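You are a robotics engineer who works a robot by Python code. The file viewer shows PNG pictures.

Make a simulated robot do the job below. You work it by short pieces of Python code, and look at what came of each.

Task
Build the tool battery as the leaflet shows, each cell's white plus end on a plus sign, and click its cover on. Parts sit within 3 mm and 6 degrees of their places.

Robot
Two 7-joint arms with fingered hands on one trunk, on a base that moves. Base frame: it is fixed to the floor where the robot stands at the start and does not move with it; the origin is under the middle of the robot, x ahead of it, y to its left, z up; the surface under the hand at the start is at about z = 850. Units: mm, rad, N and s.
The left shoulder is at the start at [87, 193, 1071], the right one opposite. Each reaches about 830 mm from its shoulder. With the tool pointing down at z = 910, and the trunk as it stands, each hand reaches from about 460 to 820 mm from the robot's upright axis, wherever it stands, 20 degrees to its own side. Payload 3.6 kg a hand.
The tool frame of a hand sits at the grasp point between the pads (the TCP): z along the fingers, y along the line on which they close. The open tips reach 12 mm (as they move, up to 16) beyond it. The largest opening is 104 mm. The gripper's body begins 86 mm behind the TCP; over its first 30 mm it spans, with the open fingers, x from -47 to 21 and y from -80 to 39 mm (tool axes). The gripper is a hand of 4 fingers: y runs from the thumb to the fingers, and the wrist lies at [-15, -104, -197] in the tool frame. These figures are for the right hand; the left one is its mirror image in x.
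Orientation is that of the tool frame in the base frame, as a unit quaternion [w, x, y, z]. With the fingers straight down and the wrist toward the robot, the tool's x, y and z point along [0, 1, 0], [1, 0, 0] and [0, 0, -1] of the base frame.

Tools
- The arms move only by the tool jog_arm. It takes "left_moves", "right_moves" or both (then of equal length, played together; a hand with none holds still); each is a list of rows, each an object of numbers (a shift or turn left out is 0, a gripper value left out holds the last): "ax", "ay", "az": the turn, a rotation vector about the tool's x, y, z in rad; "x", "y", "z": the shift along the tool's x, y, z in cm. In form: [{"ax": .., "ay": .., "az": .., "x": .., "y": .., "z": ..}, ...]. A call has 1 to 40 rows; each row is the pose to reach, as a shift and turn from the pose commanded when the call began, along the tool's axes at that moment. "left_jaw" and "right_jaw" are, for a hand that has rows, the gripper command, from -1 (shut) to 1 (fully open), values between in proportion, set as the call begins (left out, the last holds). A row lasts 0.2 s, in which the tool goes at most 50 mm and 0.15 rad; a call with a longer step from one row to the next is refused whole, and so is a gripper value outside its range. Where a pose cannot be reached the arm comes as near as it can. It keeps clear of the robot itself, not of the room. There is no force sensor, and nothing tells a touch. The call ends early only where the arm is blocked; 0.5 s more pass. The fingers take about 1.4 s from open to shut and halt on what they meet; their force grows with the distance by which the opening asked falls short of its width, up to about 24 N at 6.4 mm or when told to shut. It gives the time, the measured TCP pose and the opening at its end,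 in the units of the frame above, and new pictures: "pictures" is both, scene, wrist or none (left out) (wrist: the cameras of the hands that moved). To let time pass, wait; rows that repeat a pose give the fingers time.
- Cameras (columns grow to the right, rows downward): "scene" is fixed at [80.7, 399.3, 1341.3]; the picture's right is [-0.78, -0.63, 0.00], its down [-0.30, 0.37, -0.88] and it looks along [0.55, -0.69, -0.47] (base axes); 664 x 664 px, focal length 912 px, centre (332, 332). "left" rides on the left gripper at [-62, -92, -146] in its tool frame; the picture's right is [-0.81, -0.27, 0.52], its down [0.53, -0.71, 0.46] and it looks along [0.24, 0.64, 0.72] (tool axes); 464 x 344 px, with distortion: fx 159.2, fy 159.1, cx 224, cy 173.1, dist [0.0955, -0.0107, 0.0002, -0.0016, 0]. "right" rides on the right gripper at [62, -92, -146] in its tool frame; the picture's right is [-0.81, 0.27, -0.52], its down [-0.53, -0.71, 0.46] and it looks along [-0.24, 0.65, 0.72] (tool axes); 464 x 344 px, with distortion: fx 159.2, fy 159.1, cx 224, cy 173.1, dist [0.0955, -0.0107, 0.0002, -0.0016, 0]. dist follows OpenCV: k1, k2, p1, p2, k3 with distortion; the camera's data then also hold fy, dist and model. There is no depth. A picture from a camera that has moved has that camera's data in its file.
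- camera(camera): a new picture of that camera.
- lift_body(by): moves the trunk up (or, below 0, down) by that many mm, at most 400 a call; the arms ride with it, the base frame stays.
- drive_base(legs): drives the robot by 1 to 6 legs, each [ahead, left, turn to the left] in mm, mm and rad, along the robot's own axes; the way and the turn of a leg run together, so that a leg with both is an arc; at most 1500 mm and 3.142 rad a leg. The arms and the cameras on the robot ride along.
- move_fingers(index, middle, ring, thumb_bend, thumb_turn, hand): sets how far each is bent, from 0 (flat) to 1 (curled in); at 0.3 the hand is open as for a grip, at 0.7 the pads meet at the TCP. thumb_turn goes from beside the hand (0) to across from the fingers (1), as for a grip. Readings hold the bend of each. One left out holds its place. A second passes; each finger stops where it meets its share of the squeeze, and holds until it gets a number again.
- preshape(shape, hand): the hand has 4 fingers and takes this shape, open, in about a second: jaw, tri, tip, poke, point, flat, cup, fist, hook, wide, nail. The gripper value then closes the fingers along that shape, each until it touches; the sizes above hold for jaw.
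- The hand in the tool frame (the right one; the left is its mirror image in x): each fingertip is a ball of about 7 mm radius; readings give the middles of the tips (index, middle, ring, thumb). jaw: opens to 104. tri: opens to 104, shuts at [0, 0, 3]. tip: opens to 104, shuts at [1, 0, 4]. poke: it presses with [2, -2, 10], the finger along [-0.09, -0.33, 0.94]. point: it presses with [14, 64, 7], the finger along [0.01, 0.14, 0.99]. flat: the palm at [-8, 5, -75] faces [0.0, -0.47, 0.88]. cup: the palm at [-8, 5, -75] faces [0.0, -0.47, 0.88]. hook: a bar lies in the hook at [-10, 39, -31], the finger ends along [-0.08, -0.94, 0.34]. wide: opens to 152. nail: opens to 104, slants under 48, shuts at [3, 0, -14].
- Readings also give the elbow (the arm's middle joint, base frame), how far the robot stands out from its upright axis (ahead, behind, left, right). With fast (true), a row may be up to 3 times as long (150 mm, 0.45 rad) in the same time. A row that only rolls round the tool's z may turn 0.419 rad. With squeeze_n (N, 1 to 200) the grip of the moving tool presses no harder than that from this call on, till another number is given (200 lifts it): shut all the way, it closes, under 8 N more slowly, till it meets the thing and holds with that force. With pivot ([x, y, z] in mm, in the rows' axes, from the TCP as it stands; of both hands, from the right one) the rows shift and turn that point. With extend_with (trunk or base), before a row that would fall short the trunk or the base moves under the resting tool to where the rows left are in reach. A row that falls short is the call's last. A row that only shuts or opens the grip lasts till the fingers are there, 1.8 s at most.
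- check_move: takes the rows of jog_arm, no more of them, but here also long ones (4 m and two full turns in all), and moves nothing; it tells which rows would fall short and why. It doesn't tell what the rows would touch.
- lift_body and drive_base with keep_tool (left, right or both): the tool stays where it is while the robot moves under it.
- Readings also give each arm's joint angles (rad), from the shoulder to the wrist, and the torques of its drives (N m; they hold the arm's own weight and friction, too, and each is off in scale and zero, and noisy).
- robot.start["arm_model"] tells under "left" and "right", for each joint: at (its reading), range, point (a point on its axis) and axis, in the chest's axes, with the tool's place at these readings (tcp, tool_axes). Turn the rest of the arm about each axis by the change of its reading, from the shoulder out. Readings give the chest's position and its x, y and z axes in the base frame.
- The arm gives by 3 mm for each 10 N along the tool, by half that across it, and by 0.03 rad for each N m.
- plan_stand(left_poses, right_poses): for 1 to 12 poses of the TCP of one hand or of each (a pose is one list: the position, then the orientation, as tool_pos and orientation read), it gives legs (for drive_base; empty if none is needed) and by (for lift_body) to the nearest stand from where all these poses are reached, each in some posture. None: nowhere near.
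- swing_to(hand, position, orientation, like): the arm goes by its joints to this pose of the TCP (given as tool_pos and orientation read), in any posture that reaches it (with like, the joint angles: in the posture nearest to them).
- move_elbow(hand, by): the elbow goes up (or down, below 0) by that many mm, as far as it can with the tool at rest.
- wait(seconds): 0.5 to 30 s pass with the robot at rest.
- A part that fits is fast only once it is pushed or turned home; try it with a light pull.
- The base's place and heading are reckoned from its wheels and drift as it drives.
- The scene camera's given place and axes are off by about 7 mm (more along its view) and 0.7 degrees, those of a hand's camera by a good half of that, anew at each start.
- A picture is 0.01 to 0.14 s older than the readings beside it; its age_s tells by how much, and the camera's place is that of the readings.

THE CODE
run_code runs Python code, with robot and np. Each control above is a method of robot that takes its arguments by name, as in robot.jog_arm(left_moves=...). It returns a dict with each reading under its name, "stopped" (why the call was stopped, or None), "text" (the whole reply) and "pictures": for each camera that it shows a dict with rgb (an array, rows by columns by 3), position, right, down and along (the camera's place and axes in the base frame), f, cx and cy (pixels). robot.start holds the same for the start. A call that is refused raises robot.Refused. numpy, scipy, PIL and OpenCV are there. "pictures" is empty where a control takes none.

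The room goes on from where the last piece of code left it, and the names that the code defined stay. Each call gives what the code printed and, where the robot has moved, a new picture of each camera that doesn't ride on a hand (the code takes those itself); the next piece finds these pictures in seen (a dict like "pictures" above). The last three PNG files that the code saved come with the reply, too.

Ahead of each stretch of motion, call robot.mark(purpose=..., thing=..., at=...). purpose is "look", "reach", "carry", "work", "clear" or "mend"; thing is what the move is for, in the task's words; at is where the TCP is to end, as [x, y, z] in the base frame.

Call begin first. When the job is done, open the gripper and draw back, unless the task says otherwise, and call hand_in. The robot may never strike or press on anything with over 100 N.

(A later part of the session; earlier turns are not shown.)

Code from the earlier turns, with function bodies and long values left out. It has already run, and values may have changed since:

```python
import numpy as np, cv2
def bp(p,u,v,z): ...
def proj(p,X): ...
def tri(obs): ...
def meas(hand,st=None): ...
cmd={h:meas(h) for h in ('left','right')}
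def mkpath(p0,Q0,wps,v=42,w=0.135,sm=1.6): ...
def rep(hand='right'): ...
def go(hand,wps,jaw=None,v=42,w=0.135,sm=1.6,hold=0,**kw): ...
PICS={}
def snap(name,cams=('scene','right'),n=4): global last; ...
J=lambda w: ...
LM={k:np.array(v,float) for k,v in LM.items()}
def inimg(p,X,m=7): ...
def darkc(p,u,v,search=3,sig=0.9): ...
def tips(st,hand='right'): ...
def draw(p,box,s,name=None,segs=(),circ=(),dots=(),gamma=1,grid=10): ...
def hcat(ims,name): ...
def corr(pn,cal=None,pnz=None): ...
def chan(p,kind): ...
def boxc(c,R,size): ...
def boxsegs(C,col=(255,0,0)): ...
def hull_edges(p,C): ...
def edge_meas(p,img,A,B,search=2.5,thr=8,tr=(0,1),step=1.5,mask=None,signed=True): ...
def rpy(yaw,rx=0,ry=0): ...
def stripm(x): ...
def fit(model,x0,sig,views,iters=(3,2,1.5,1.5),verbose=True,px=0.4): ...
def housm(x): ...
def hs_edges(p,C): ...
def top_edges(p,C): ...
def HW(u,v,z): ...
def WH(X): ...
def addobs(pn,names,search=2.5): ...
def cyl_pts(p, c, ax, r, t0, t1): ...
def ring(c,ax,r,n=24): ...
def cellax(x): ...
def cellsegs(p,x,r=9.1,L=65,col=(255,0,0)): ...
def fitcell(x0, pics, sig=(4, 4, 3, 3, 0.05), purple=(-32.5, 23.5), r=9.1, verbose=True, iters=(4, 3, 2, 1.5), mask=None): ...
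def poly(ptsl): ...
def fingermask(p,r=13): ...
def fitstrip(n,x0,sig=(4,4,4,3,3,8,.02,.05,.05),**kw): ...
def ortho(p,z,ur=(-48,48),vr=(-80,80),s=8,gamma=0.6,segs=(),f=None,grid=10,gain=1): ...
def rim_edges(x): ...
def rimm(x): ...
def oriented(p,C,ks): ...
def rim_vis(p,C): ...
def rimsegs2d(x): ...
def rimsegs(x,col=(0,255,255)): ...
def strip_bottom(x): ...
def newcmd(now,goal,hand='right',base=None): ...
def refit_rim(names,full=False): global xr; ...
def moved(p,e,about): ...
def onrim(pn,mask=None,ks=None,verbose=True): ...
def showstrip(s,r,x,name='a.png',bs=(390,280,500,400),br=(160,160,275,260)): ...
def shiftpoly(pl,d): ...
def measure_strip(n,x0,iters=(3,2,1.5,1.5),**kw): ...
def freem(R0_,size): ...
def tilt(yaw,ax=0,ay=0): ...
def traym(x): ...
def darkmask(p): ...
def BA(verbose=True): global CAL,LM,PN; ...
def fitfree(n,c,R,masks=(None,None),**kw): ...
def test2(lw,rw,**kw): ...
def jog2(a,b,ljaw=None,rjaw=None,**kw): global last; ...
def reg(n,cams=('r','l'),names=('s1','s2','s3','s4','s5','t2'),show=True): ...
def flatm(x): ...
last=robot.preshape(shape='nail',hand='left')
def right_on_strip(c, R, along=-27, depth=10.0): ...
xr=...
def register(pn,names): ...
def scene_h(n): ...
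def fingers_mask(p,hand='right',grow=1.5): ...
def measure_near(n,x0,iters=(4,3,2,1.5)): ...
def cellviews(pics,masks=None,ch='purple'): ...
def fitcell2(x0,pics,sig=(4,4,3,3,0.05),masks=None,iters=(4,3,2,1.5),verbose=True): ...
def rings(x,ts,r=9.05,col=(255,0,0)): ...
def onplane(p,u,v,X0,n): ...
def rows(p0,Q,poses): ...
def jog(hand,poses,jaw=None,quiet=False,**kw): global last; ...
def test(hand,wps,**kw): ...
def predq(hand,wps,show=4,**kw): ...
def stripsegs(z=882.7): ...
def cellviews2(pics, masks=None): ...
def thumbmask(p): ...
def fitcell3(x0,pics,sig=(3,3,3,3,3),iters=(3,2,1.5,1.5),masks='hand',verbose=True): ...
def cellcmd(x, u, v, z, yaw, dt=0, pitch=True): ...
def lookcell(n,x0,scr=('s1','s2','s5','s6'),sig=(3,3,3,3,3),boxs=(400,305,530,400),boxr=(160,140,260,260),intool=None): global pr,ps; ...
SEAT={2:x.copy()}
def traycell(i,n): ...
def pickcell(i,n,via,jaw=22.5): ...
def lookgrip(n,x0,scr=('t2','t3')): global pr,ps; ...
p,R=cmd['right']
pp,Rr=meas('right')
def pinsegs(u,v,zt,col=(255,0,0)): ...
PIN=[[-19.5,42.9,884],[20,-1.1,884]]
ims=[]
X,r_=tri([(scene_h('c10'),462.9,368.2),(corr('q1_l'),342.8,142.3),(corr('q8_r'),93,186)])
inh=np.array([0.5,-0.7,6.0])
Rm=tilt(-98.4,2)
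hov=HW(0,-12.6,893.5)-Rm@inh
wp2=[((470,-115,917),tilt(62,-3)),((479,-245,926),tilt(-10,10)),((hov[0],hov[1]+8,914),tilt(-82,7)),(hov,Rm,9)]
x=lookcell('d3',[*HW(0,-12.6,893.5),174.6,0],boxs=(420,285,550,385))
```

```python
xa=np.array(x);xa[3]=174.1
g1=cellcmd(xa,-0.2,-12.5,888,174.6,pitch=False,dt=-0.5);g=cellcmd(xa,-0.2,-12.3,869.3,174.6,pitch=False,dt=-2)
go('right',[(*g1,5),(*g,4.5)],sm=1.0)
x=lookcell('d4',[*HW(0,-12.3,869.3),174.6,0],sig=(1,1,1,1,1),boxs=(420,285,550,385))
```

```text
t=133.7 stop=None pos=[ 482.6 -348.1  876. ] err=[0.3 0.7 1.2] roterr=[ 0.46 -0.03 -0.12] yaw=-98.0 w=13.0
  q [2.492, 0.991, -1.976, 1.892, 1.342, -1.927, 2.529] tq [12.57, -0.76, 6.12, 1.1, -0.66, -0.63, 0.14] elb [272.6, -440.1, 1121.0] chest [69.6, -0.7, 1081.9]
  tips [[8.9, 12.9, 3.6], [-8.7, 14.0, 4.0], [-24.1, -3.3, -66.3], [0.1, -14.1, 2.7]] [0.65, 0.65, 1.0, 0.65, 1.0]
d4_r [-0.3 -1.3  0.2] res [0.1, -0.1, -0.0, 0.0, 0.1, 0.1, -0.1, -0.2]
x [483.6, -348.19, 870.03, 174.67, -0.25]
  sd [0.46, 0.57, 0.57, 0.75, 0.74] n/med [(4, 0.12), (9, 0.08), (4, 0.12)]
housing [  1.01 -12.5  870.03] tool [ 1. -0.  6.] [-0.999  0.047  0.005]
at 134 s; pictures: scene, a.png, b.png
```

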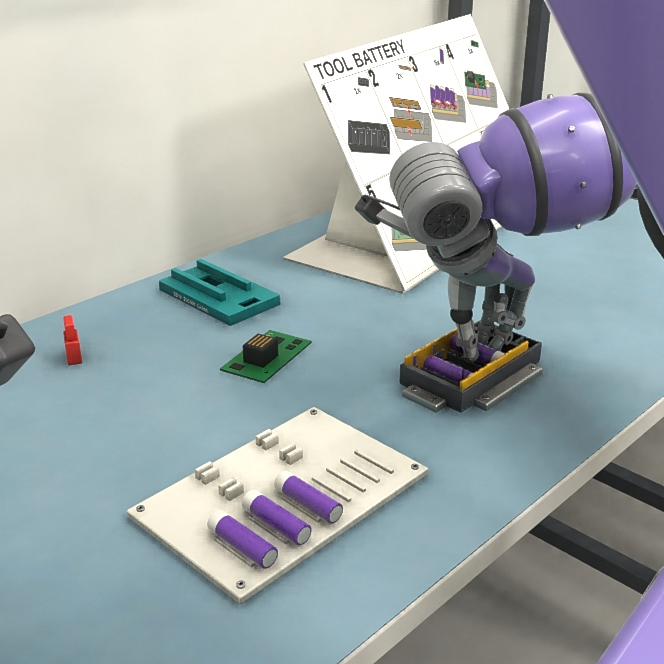

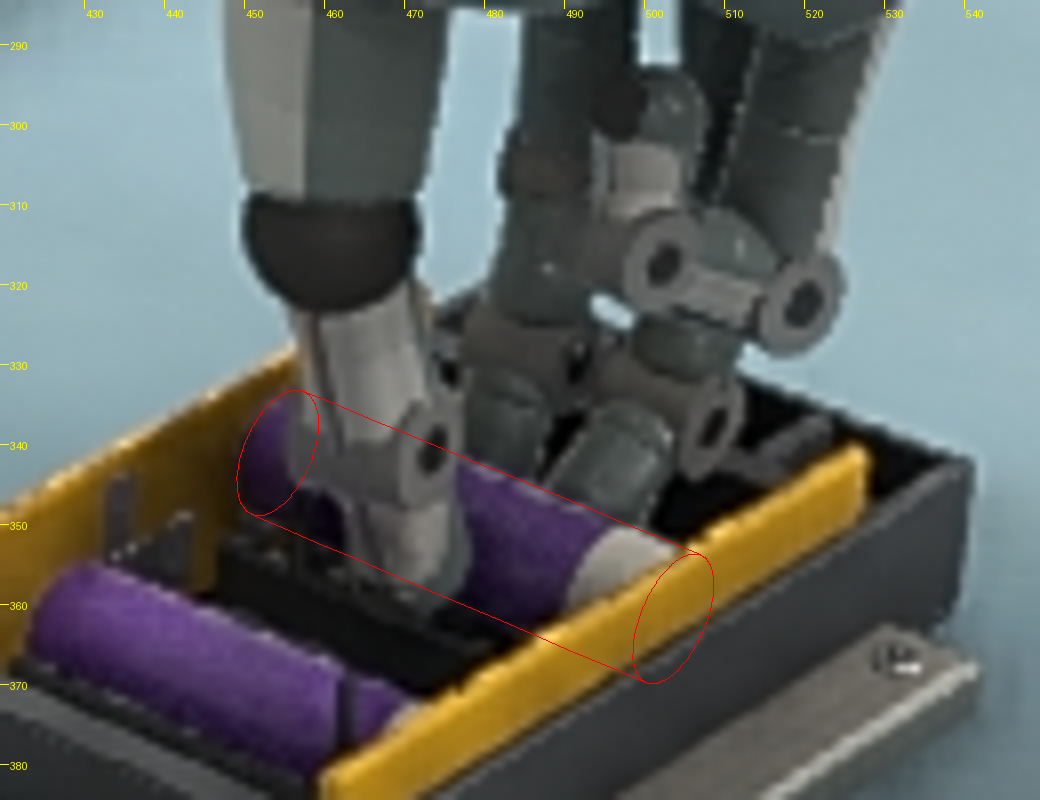

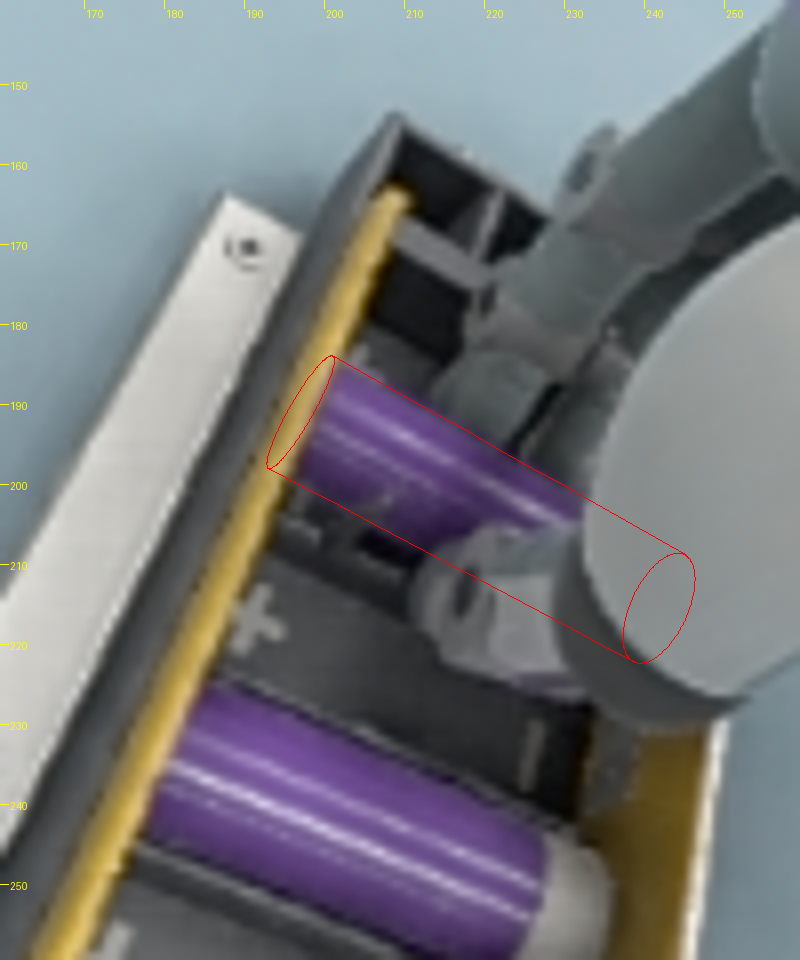

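```python
p,R=cmd['right']
robot.mark(purpose='clear',thing='cell',at=(p+[0,0,32]).tolist())
jog('right',[(p,R)]*2+mkpath(p,R,[(p+[0,0,30],R,12)],sm=1.0),jaw=J(21))
x=lookcell('d5',[*HW(0,-12.1,863),174.6,0],sig=(1,2,3,1,1),boxs=(420,285,550,385))
SEAT[4]=x.copy()
import shutil;shutil.copy('b.png','c.png')
if x[2]<864.3:
    x=pickcell(2,'d5',[((483,-328,920),tilt(-80,8)),((478,-205,925),tilt(-5,8)),((471,-82,915),tilt(62,-4))])
    x=lookgrip('e1',x)
```

```text
t=135.9 stop=None pos=[ 483.5 -347.7  906.9] err=[1.2 1.1 2.1] roterr=[ 0.14  0.33 -0.01] yaw=-97.9 w=20.9
  q [2.58, 0.983, -1.988, 1.883, 1.395, -1.97, 2.496] tq [12.54, -2.82, 6.05, -0.07, -0.6, -0.72, 0.05] elb [270.9, -434.8, 1137.2] chest [70.4, -0.5, 1081.1]
  tips [[9.4, 17.2, 3.9], [-8.7, 18.0, 4.4], [-24.7, -7.0, -55.7], [-0.3, -19.2, 3.1]] [0.62, 0.62, 0.95, 0.62, 1.0]
d5_r [0.4 0.2 0.1] res [0.0, -0.1, 0.1, 0.0, 0.0, 0.1, -0.2, -0.2]
x [483.19, -348.23, 862.4, 174.66, -0.55]
  sd [0.24, 0.27, 0.22, 0.52, 0.43] n/med [(33, 0.09), (18, 0.02), 0]
housing [ 6.000e-01 -1.258e+01  8.624e+02] tool [ 0.   0.6 44.5] [-0.999  0.045  0.016]
x [469.86, -51.8, 868.07, -5.36, -0.0]
  sd [0.1, 0.07, 0.02, 0.19, 0.01] n/med [(76, 0.12)]
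29 rows: every row is in reach
t=141.9 stop=None pos=[471.1 -52.6 873.9] err=[ 0.9 -0.9  1.1] roterr=[-0.   -0.26 -0.31] yaw=81.2 w=21.0
  q [2.206, 0.901, -1.686, 1.972, 1.906, -0.775, -0.506] tq [13.24, 1.01, 6.87, 1.72, 0.03, 0.5, 0.06] elb [303.4, -420.0, 1081.3] chest [68.3, 0.9, 1087.7]
  tips [[9.4, 17.2, 3.9], [-8.7, 18.0, 4.4], [-24.7, -7.0, -55.7], [-0.3, -19.2, 3.1]] [0.62, 0.62, 0.95, 0.62, 1.0]
t=142.8 stop=None pos=[471.  -52.7 873.5] err=[ 0.8 -1.   0.7] roterr=[-0.12 -0.25 -0.31] yaw=81.2 w=15.1
  q [2.206, 0.901, -1.688, 1.972, 1.904, -0.777, -0.504] tq [13.42, 0.72, 7.13, 1.63, 0.13, 0.55, 0.08] elb [303.4, -420.0, 1081.3] chest [68.4, 0.9, 1087.7]
  tips [[8.8, 13.4, 4.4], [-8.5, 14.0, 4.1], [-25.1, -7.1, -57.6], [-0.1, -14.0, 3.5]] [0.66, 0.65, 0.96, 0.64, 1.0]
e1_r [-1.1  0.4 -0.1] res [-0.1, -0.0]
x [469.48, -51.42, 868.19, -4.91, -0.51]
  sd [0.37, 0.41, 0.49, 1.03, 1.16] n/med [(27, 0.11), (16, 0.24), 0]
tool [1.7 0.4 5.4] [-0.998  0.067  0.022]
at 143 s; pictures: scene, b.png, c.png, a.png
```

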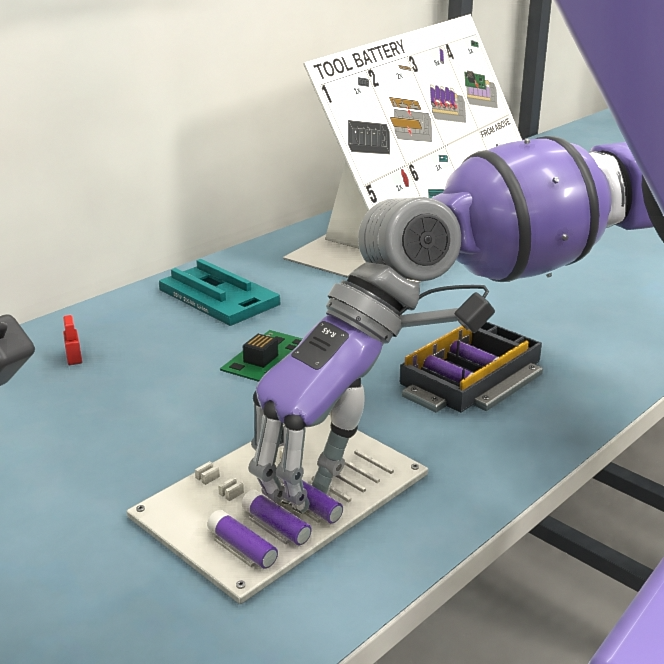

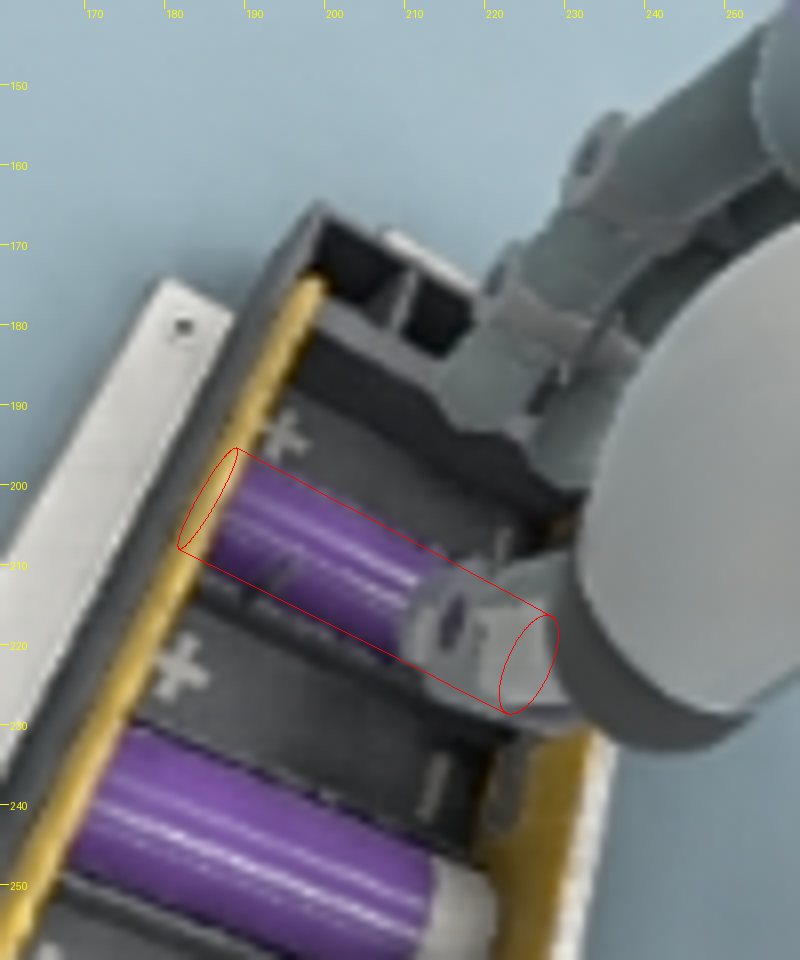

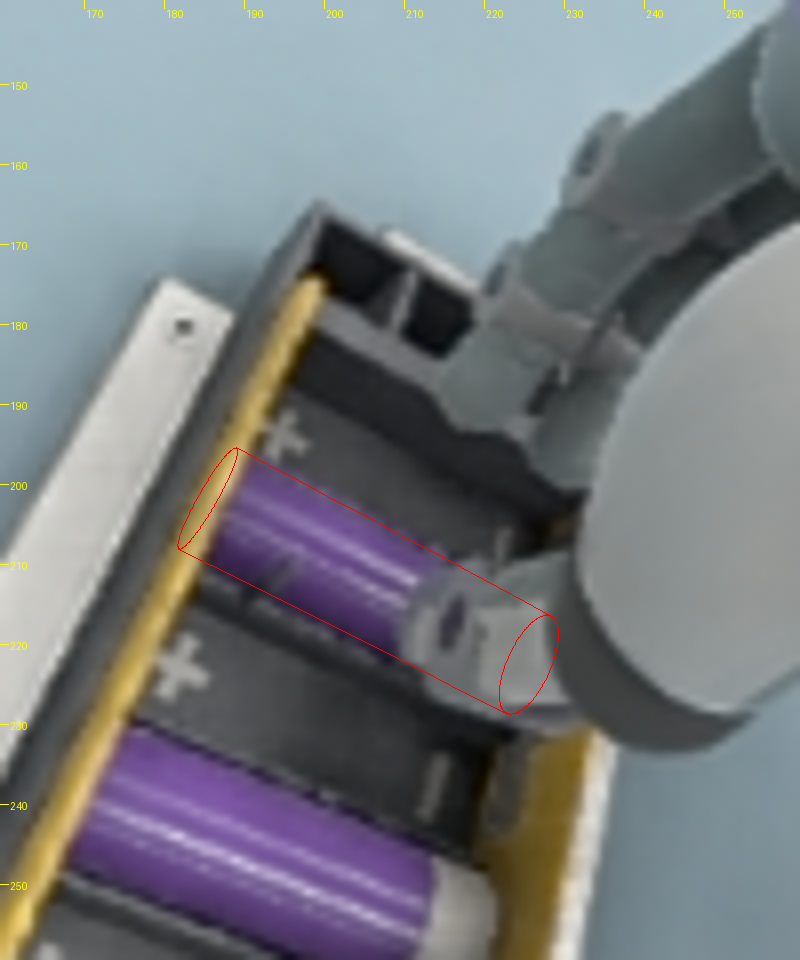

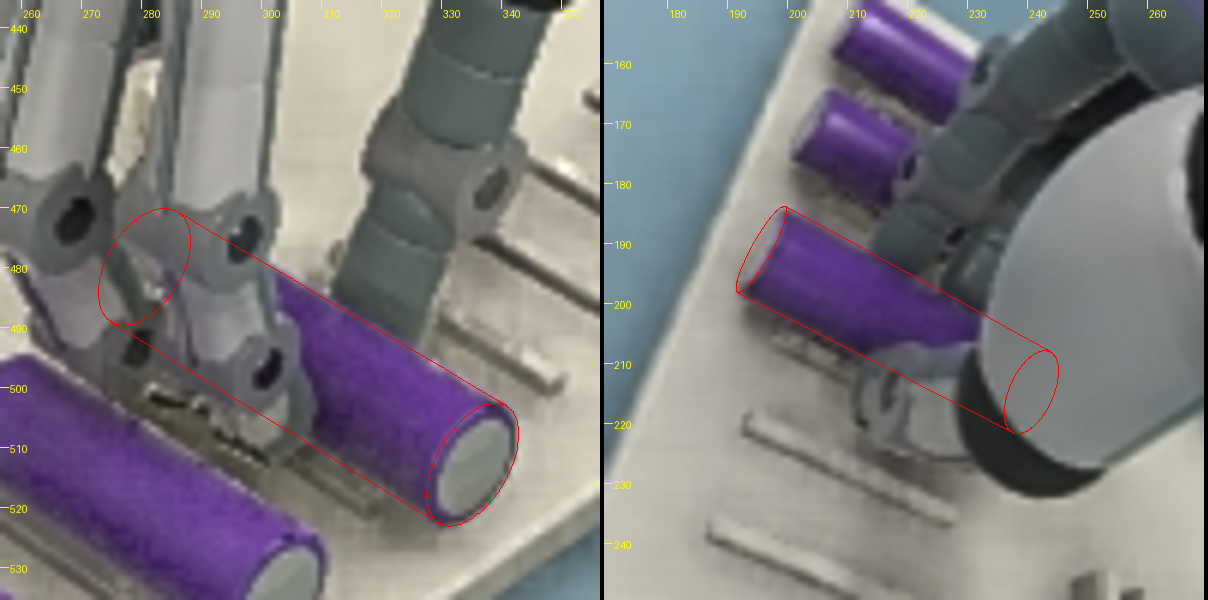

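```python
def carrycell(v,inh,t,yaw=81.3):
    p,R=cmd['right'];Rm=tilt(yaw,t);hov=HW(0,v,893.8)-Rm@np.array(inh)
    wp=[(p+[0,-1,18],R,11),(p+[2,-22,42],R,25),((hov[0]-1,hov[1]+25,915),Rm),(hov+[0,1,9],Rm,20),(hov,Rm,9)]
    test('right',wp+[(hov-[0,0,17],Rm)])
    robot.mark(purpose='carry',thing='cell',at=(hov-[0,0,16]).tolist())
    go('right',wp,sm=1.4)
carrycell(-34.1,[0.8,-0.6,5.8],4)
x=lookcell('e2',[*HW(0,-34.1,893.8),-5.4,0],scr=('s1','s2','s3','s4'),boxs=(430,275,560,385),boxr=(160,120,270,250))
```

```text
14 rows: every row is in reach
t=145.9 stop=None pos=[ 481.6 -367.2  900.3] err=[0.1 1.5 0.8] roterr=[-0.14  0.05 -0.03] yaw=81.3 w=0.0
  q [2.197, 1.306, -1.536, 1.497, 2.117, -1.447, -1.243] tq [11.54, 0.03, 6.77, 1.94, 0.35, 0.0, 0.11] elb [195.9, -485.9, 1084.5] chest [68.1, 0.5, 1090.3]
  tips [[8.9, 4.3, 3.2], [-7.8, 3.7, 3.1], [-24.6, -6.3, -64.2], [-0.4, -2.3, 1.4]] [0.71, 0.71, 1.0, 0.7, 1.0]
e2_r [-0.5  0.5  0.8] res [-1.0, -1.8, 1.4, -0.0, 0.2, 0.6, -0.3, 0.6]
x [480.56, -369.6, 893.8, -5.4, 0.0]
  sd [3.0, 3.0, 3.0, 3.0, 3.0] n/med [0, 0, 0]
housing [ -0.  -34.1 893.8] tool [ 0.7 -2.   6.7] [-0.998  0.058 -0.005]
at 146 s; pictures: scene, a.png, b.png
```

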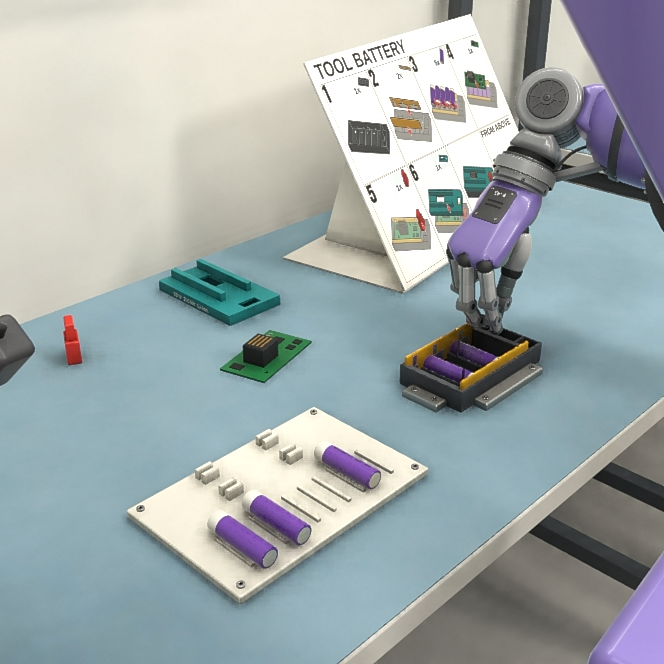

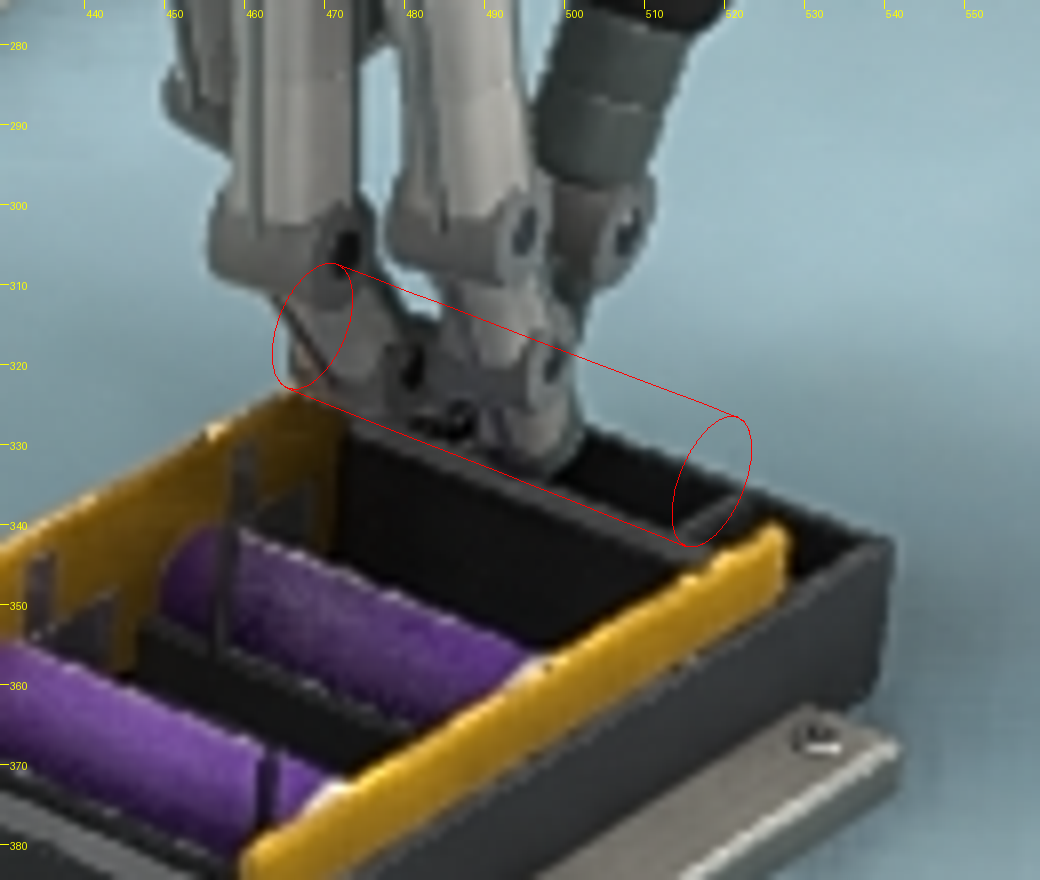

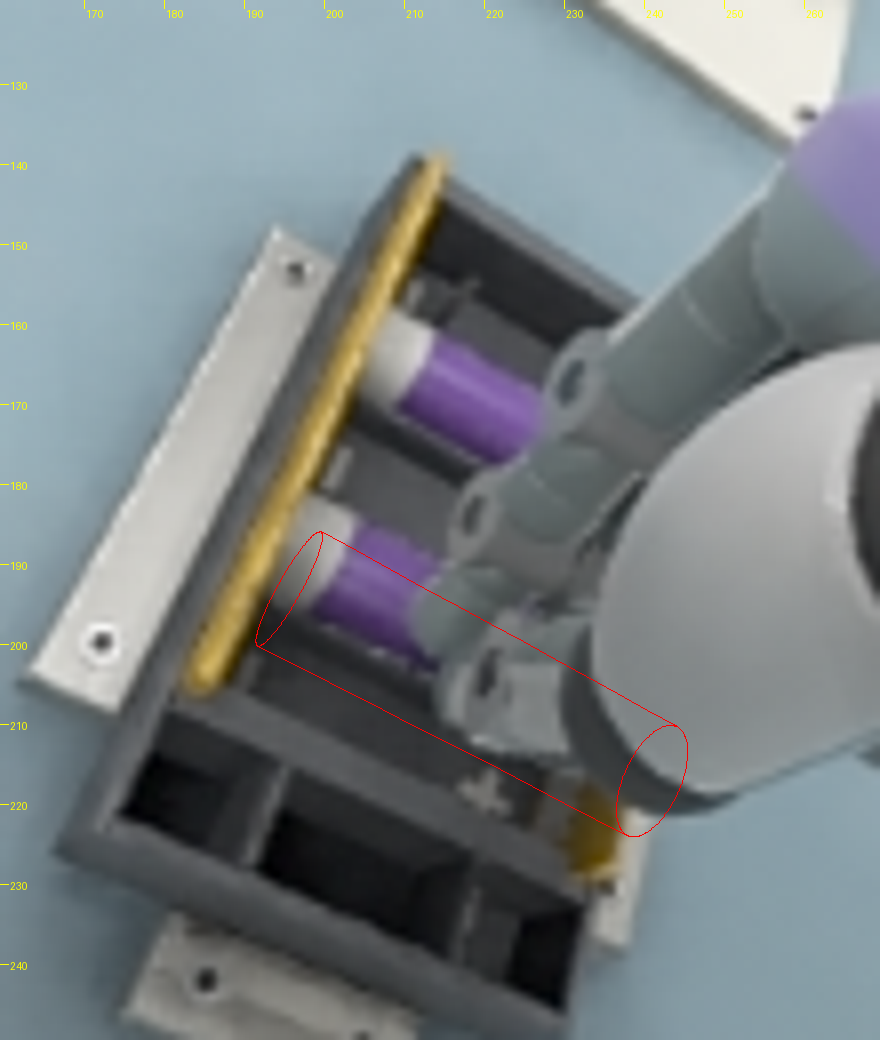

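```python
ps=corr('e2_s')
X=bp(ps,351,466,868);print(X)
for z in (867.9,869.5):
    xf=fitcell2([X[0],X[1],z,-5.4,0],[ps],sig=(4,4,.02,4,.01),iters=(5,3,2,1.5))
xf=fitcell2([X[0],X[1],867.9,-5.4,0],[ps],sig=(4,4,.02,4,.01),iters=(5,3,2,1.5))
draw(ps,(290,425,410,515),8,'a.png',segs=cellsegs(ps,xf,r=9,L=64))
hcat([draw(PICS[n],(190,165,255,240),6,gamma=.8) for n in ('c4_r','d1_r','e1_r')],'b.png')
hcat([draw(PICS[n],(190,165,255,240),6,gamma=.8) for n in ('c5_r','d2_r','d3_r')],'c.png')
```

```text
[ 466.71525177 -106.88055955  868.        ]
x [472.02, -106.99, 867.9, -4.81, -0.0]
  sd [0.11, 0.08, 0.02, 0.22, 0.01] n/med [(91, 0.27)]
x [470.66, -105.3, 869.5, -4.97, -0.0]
  sd [0.11, 0.08, 0.02, 0.23, 0.01] n/med [(91, 0.29)]
x [472.02, -106.99, 867.9, -4.81, -0.0]
  sd [0.11, 0.08, 0.02, 0.22, 0.01] n/med [(91, 0.27)]
at 146 s; pictures: a.png, b.png, c.png
```

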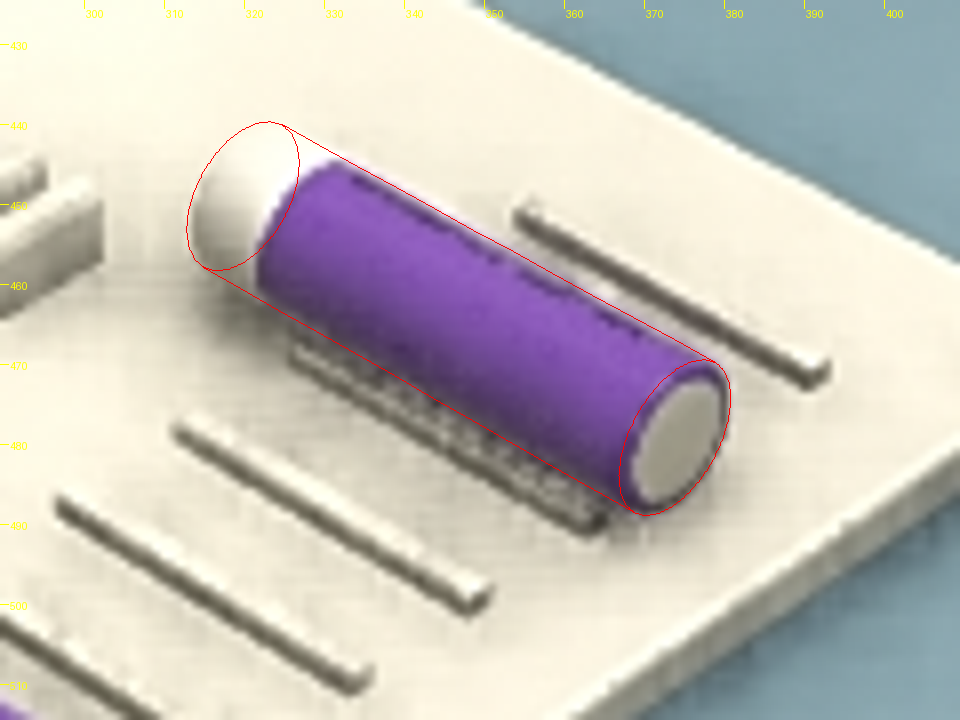

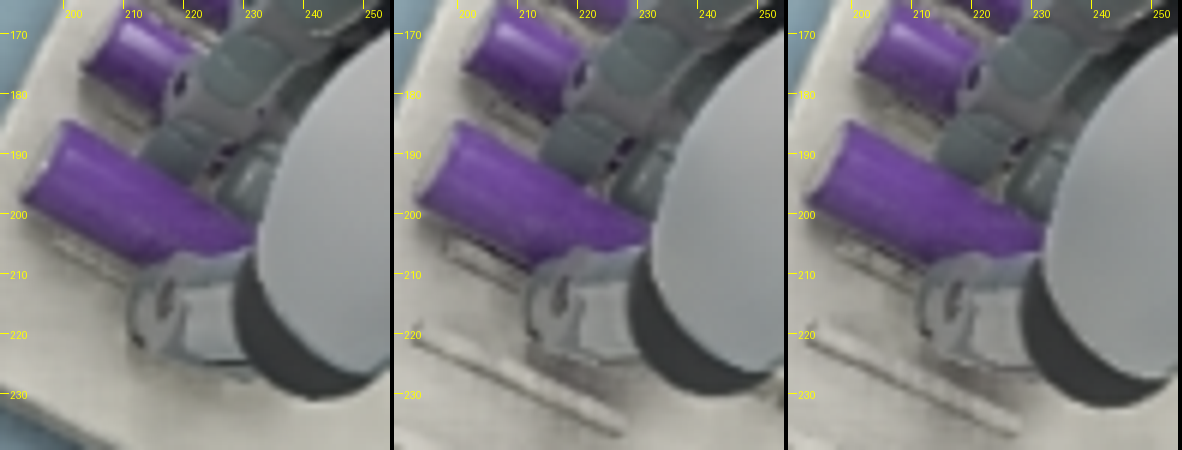

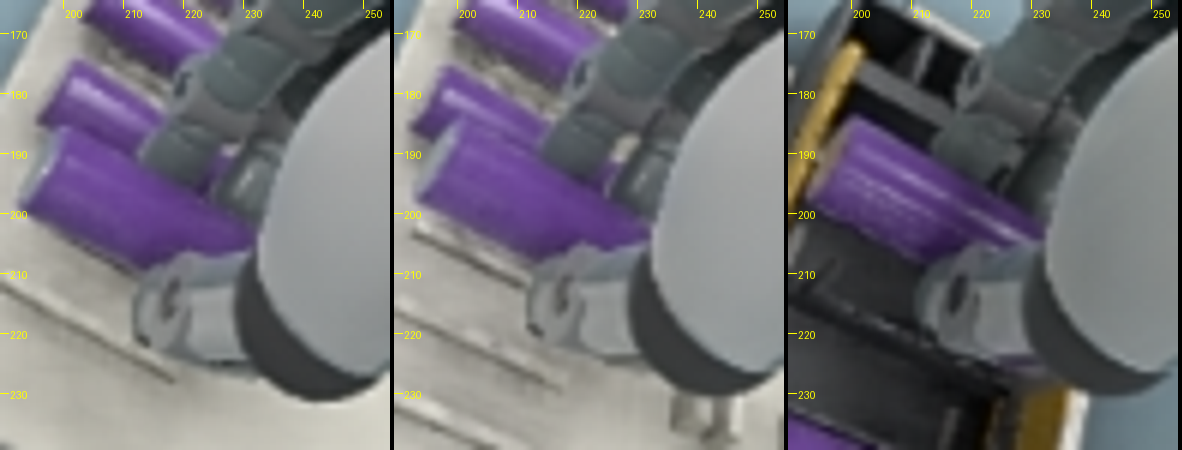

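```python
Rp=tilt(-4.9+90-3.2,-2);pg=np.r_[xf[:2],867.7]-Rp@[0.3,-0.8,3.8]
wps=[((480,-345,915),tilt(81.5,3)),((473,-135,912),Rp),(pg+[0,-1,24],Rp),(pg+[0,0,12],Rp,12),(pg,Rp,7)]
robot.mark(purpose='mend',thing='cell',at=pg.tolist())
go('right',wps,jaw=J(24),sm=1.3)
snap('e3',('scene','right'))
dz=last['right_tool_pos'][2]-pg[2]
if dz<1.9: jog('right',[cmd['right']],jaw=-1,squeeze_n=10)
print(last['text'][:400])
x=lookgrip('e4',xf)
hcat([draw(PICS[n],(190,165,255,240),6,gamma=.8) for n in ('c4_r','e3_r','e4_r')],'b.png')
```

```text
t=148.4 stop=None pos=[ 472.1 -106.6  871.1] err=[-0.3 -0.2 -0.4] roterr=[-0.17 -0.19 -0.28] yaw=81.6 w=21.0
  q [2.176, 0.986, -1.639, 1.943, 1.92, -0.929, -0.599] tq [11.88, 0.41, 6.32, 1.54, -0.03, 0.31, 0.0] elb [280.1, -436.9, 1082.0] chest [68.0, 0.5, 1090.6]
  tips [[9.4, 19.3, 4.7], [-9.1, 19.2, 3.5], [-24.5, -7.1, -54.9], [-0.6, -19.9, 3.3]] [0.6, 0.6, 0.95, 0.62, 1.0]
t=149.3 stop=None pos=[ 472.  -106.8  871. ] err=[-0.4 -0.4 -0.5] roterr=[-0.28 -0.07 -0.05] yaw=81.9 w=12.0
  q [2.178, 0.984, -1.639, 1.943, 1.92, -0.929, -0.597] tq [12.19, 1.49, 6.23, 1.78, 0.15, 0.29, 0.01] elb [279.1, -436.6, 1081.2] chest [67.9, 0.4, 1090.6]
  tips [[9.0, 11.9, 3.9], [-8.2, 12.9, 4.2], [-24.7, -6.9, -56.4], [0.0, -16.0, 3.2]] [0.65, 0.65, 0.96, 0.65, 1.0]
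time: 149.3
left_tool_pos: [451.5, 321.4, 1022.2]
left_orientation: [0.001, 0.708, 0.707, 0.0]
left_grip_width: 43.9
left_shape: nail
left_bend: [0.63, 0.93, 0.95, 0.41, 1.0]
left_fingertips: [[-0.7, 29.2, -14.8], [8.1, -3.6, -46.9], [25.3, -6.5, -56.0], [-1.4, -29.8, -14.5]]
left_joint angles: [2.246, 1.471, -1.147, 2.182, 1.45, -1.489, 0.703]
left_joint torques: [8.33, -0.58, 7.08, -1.94, -0.48,
e4_r [-0.3  2.   0.3] res [0.1, -0.0, -0.0, -0.1]
x [471.83, -107.27, 867.58, -4.07, -0.54]
  sd [0.27, 0.26, 0.3, 0.68, 0.74] n/med [(24, 0.18), (20, 0.12), 0]
tool [ 0.1 -0.6  3.4] [-0.997  0.071  0.013]
at 149 s; pictures: scene, a.png, b.png
```

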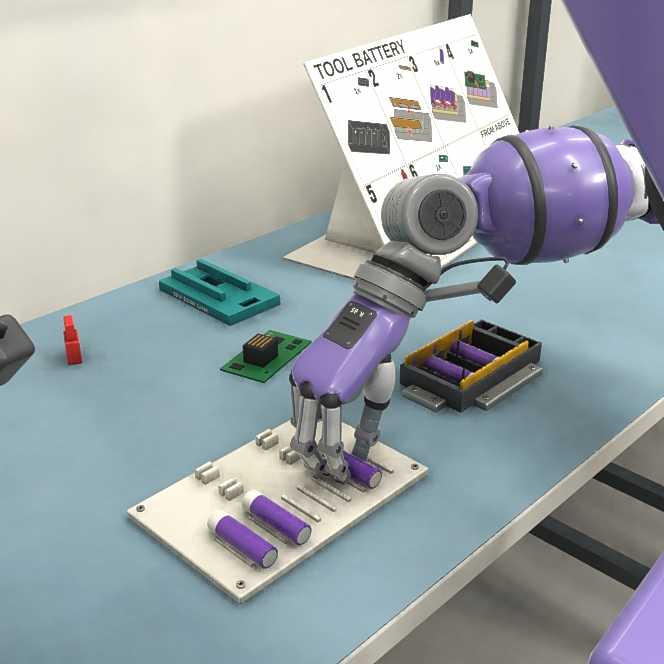

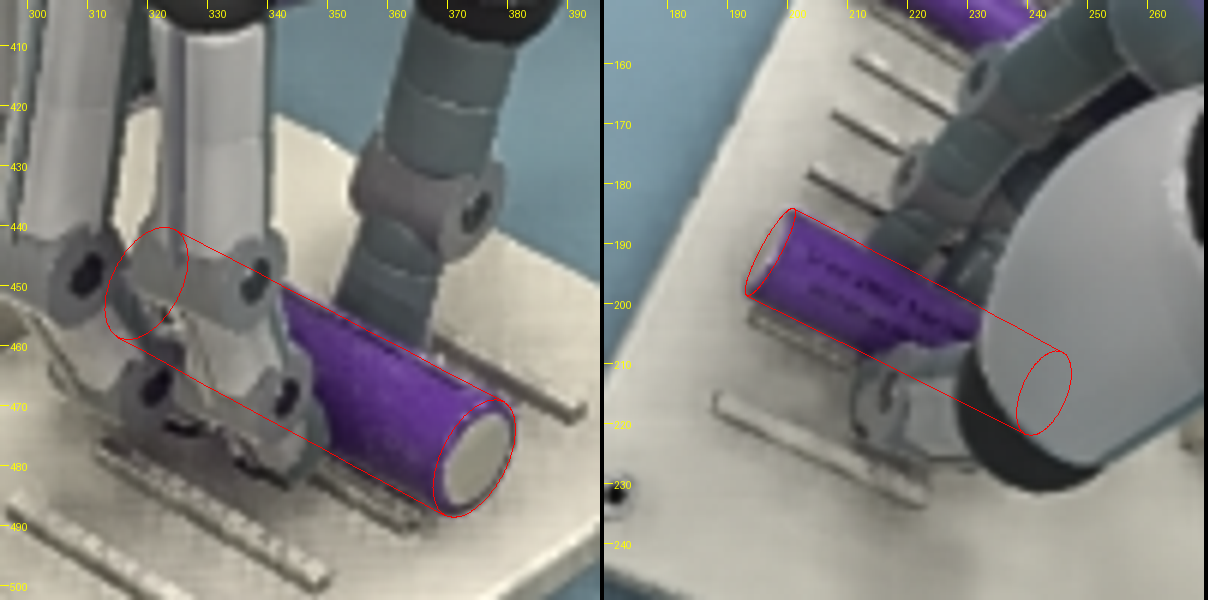

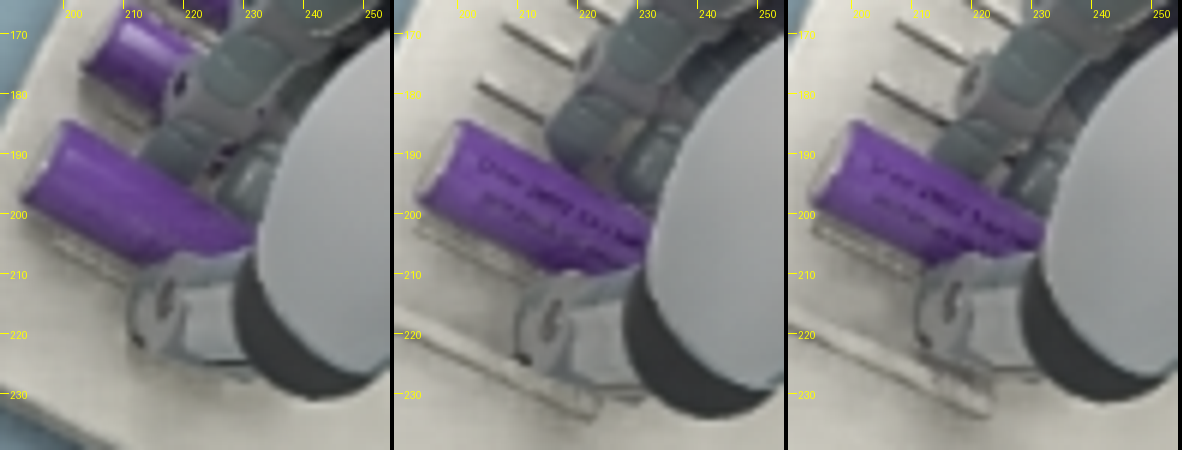

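```python
def liftcheck(n,n0):
    p,R=cmd['right']
    go('right',[(p+[0,-1,26],R,11)],sm=1.0)
    pp,Rr=meas('right');x=lookgrip(n,[*(pp+Rr@[0.3,-0.8,4.2]),-5.4,0])
    hcat([draw(PICS[k+'_r'],(190,165,255,240),7,gamma=.8) for k in (n0,n)],'c.png')
    c=Rr.T@(x[:3]-pp);return x,c
def carrycell(v,inh,t,yaw=81.3):
    p,R=cmd['right'];Rm=tilt(yaw,t);hov=HW(0,v,893.8)-Rm@np.array(inh)
    wp=[(p+[2,-25,14],R,22),((hov[0]-1,hov[1]+25,913),Rm,36),(hov+[0,1,9],Rm,20),(hov,Rm,9)]
    test('right',wp+[(hov-[0,0,17],Rm)])
    robot.mark(purpose='carry',thing='cell',at=(hov-[0,0,16]).tolist())
    go('right',wp,sm=1.6)
robot.mark(purpose='carry',thing='cell',at=HW(0,-34.1,883).tolist())
x,c=liftcheck('e5','e4')
if 9<last['right_grip_width']<14.5 and c[2]<6.5:
    carrycell(-34.1,[0.0,-0.8,4.3],4)
    x=lookcell('e6',[*HW(0,-34.1,893.8),-5.4,0],scr=('s3','s4','s7'),boxs=(430,275,560,385),boxr=(160,120,270,250))
```

```text
t=150.6 stop=None pos=[ 472.7 -107.9  897.9] err=[ 0.3 -0.5  0.4] roterr=[-0.27  0.05 -0.05] yaw=81.9 w=12.2
  q [2.25, 0.988, -1.63, 1.943, 1.97, -0.974, -0.581] tq [13.6, 0.04, 7.27, 1.17, 0.23, 0.42, 0.05] elb [279.1, -435.9, 1092.3] chest [69.3, 0.3, 1088.3]
  tips [[7.7, 12.2, 3.9], [-8.7, 12.6, 4.3], [-24.7, -4.6, -65.9], [0.0, -16.0, 3.2]] [0.66, 0.65, 1.0, 0.65, 1.0]
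e5_r [-0.8  0.2 -0.2] res [-0.1, -0.0, 0.0, -0.0]
x [472.03, -107.33, 895.61, -5.22, -0.45]
  sd [0.27, 0.23, 0.26, 0.64, 0.66] n/med [(33, 0.14), (23, 0.16), 0]
tool [0.7 0.4 2.3] [-0.999  0.051  0.009]
12 rows: every row is in reach
t=153.4 stop=None pos=[ 479.9 -369.5  900. ] err=[-0.8 -1.   2. ] roterr=[-0.15 -0.07 -0.14] yaw=81.2 w=12.2
  q [2.253, 1.312, -1.6, 1.506, 2.129, -1.435, -1.244] tq [10.92, 0.31, 7.13, 1.73, 0.35, 0.07, 0.06] elb [193.2, -484.5, 1088.3] chest [69.3, -0.4, 1087.4]
  tips [[7.7, 12.2, 3.9], [-8.7, 12.6, 4.3], [-25.9, -4.4, -65.5], [-0.5, -15.8, 2.9]] [0.66, 0.65, 1.0, 0.65, 1.0]
e6_r [0.6 2.  0. ] res [-0.1, 0.3, -1.0, 0.5, 1.2, -0.8]
x [479.24, -369.24, 895.6, -6.32, -1.83]
  sd [0.3, 0.35, 0.47, 0.91, 1.07] n/med [(23, 0.06), (16, 0.08), 0]
housing [ -1.35 -33.87 895.6 ] tool [0.7 0.5 4.4] [-0.998  0.046  0.03 ]
at 153 s; pictures: scene, c.png, a.png, b.png
```

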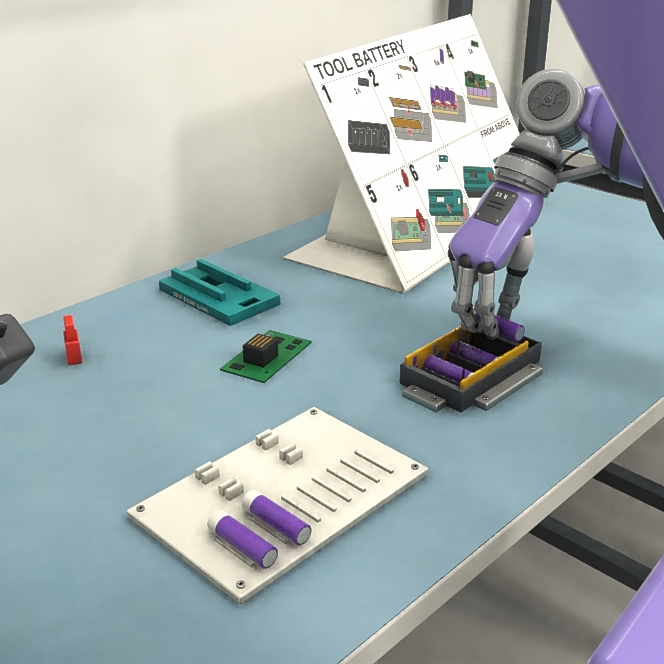

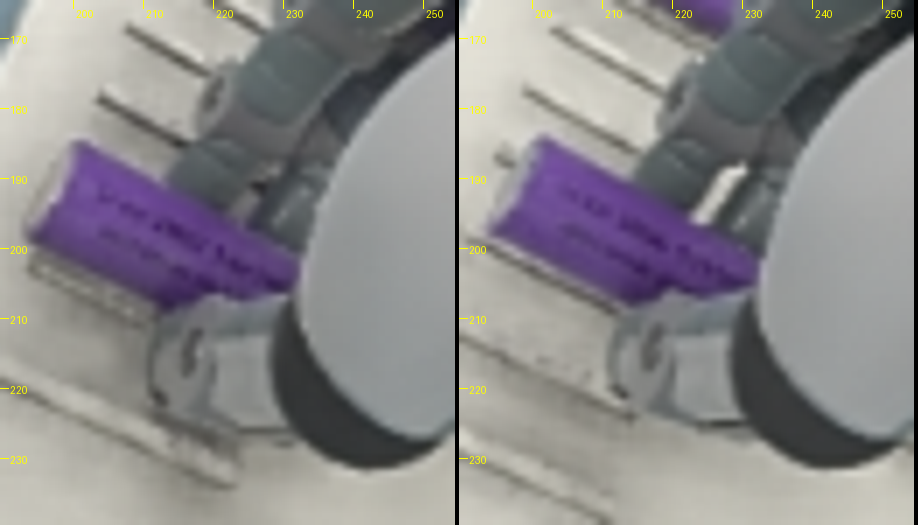

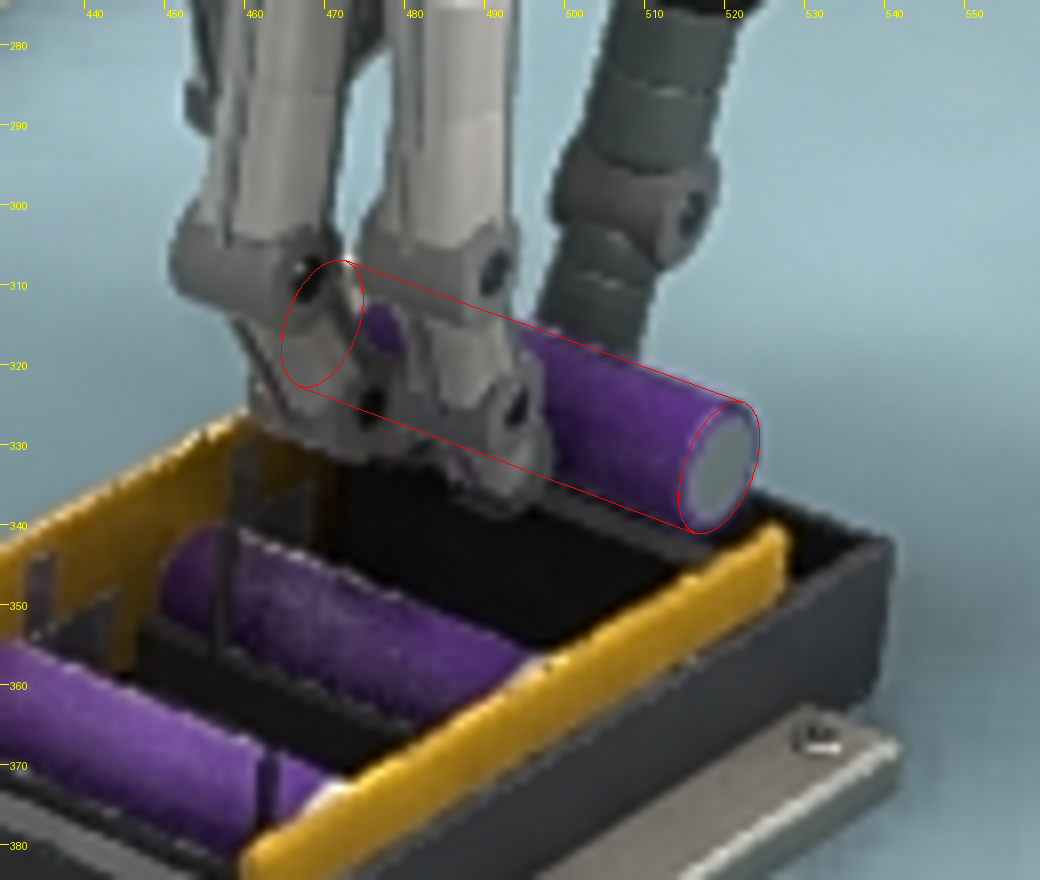

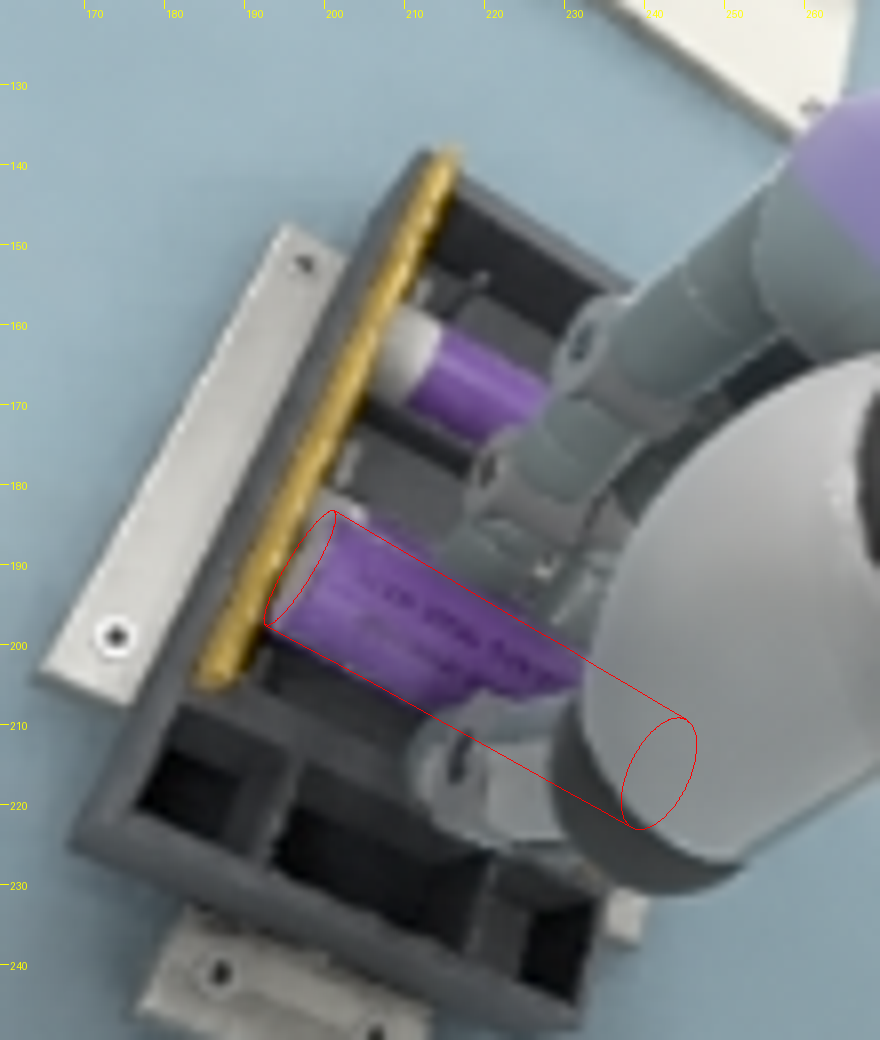

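```python
np.set_printoptions(suppress=True)
print({k:WH(v).round(1).tolist() for k,v in LM.items() if k[0]=='s'})
pr=register('e6_r',['s3','s4'])
for uv in[(187.2,241.0),(206.5,248.5)]:
    c_=darkc(PICS['e6_r'],*uv,search=2,sig=1.0);print(c_,WH(bp(pr,*c_,859.4)).round(1))
draw(pr,(160,130,270,265),7,'b.png',segs=rimsegs(xr)+stripsegs(),gamma=0.7)
x=fitcell3(x,[ps,pr],sig=(3,3,3,1,1));print(WH(x[:3]).round(2))
x=fitcell3([*x[:3],-5.4,0],[ps,pr],sig=(3,3,3,.7,.7));print(WH(x[:3]).round(2))
```

```text
{'s1': [12.9, 79.2, 859.4], 's2': [-13.1, 79.1, 859.4], 's3': [-48.2, 41.5, 859.4], 's4': [-48.0, -40.6, 859.3], 's5': [48.2, 41.9, 859.4], 's7': [15.4, -74.9, 860.5], 's6': [48.9, -40.6, 859.4]}
e6_r [-0.1  0.5  0.2] res [0.2, -0.0, -0.1, -0.1]
[187.17285683 241.23704214] [-12.6 -78.1 859.4]
[206.51332305 249.37168583] [ 13.2 -78.1 859.4]
x [479.69, -370.41, 894.93, -6.55, -1.97]
  sd [0.26, 0.28, 0.34, 0.7, 0.75] n/med [(23, 0.08), (16, 0.1), 0]
[ -0.79 -34.99 894.93]
x [480.16, -370.24, 895.58, -5.86, -0.3]
  sd [0.25, 0.25, 0.29, 0.58, 0.63] n/med [(20, 0.05), (16, 0.13), 0]
[ -0.34 -34.78 895.58]
at 153 s; pictures: b.png
```

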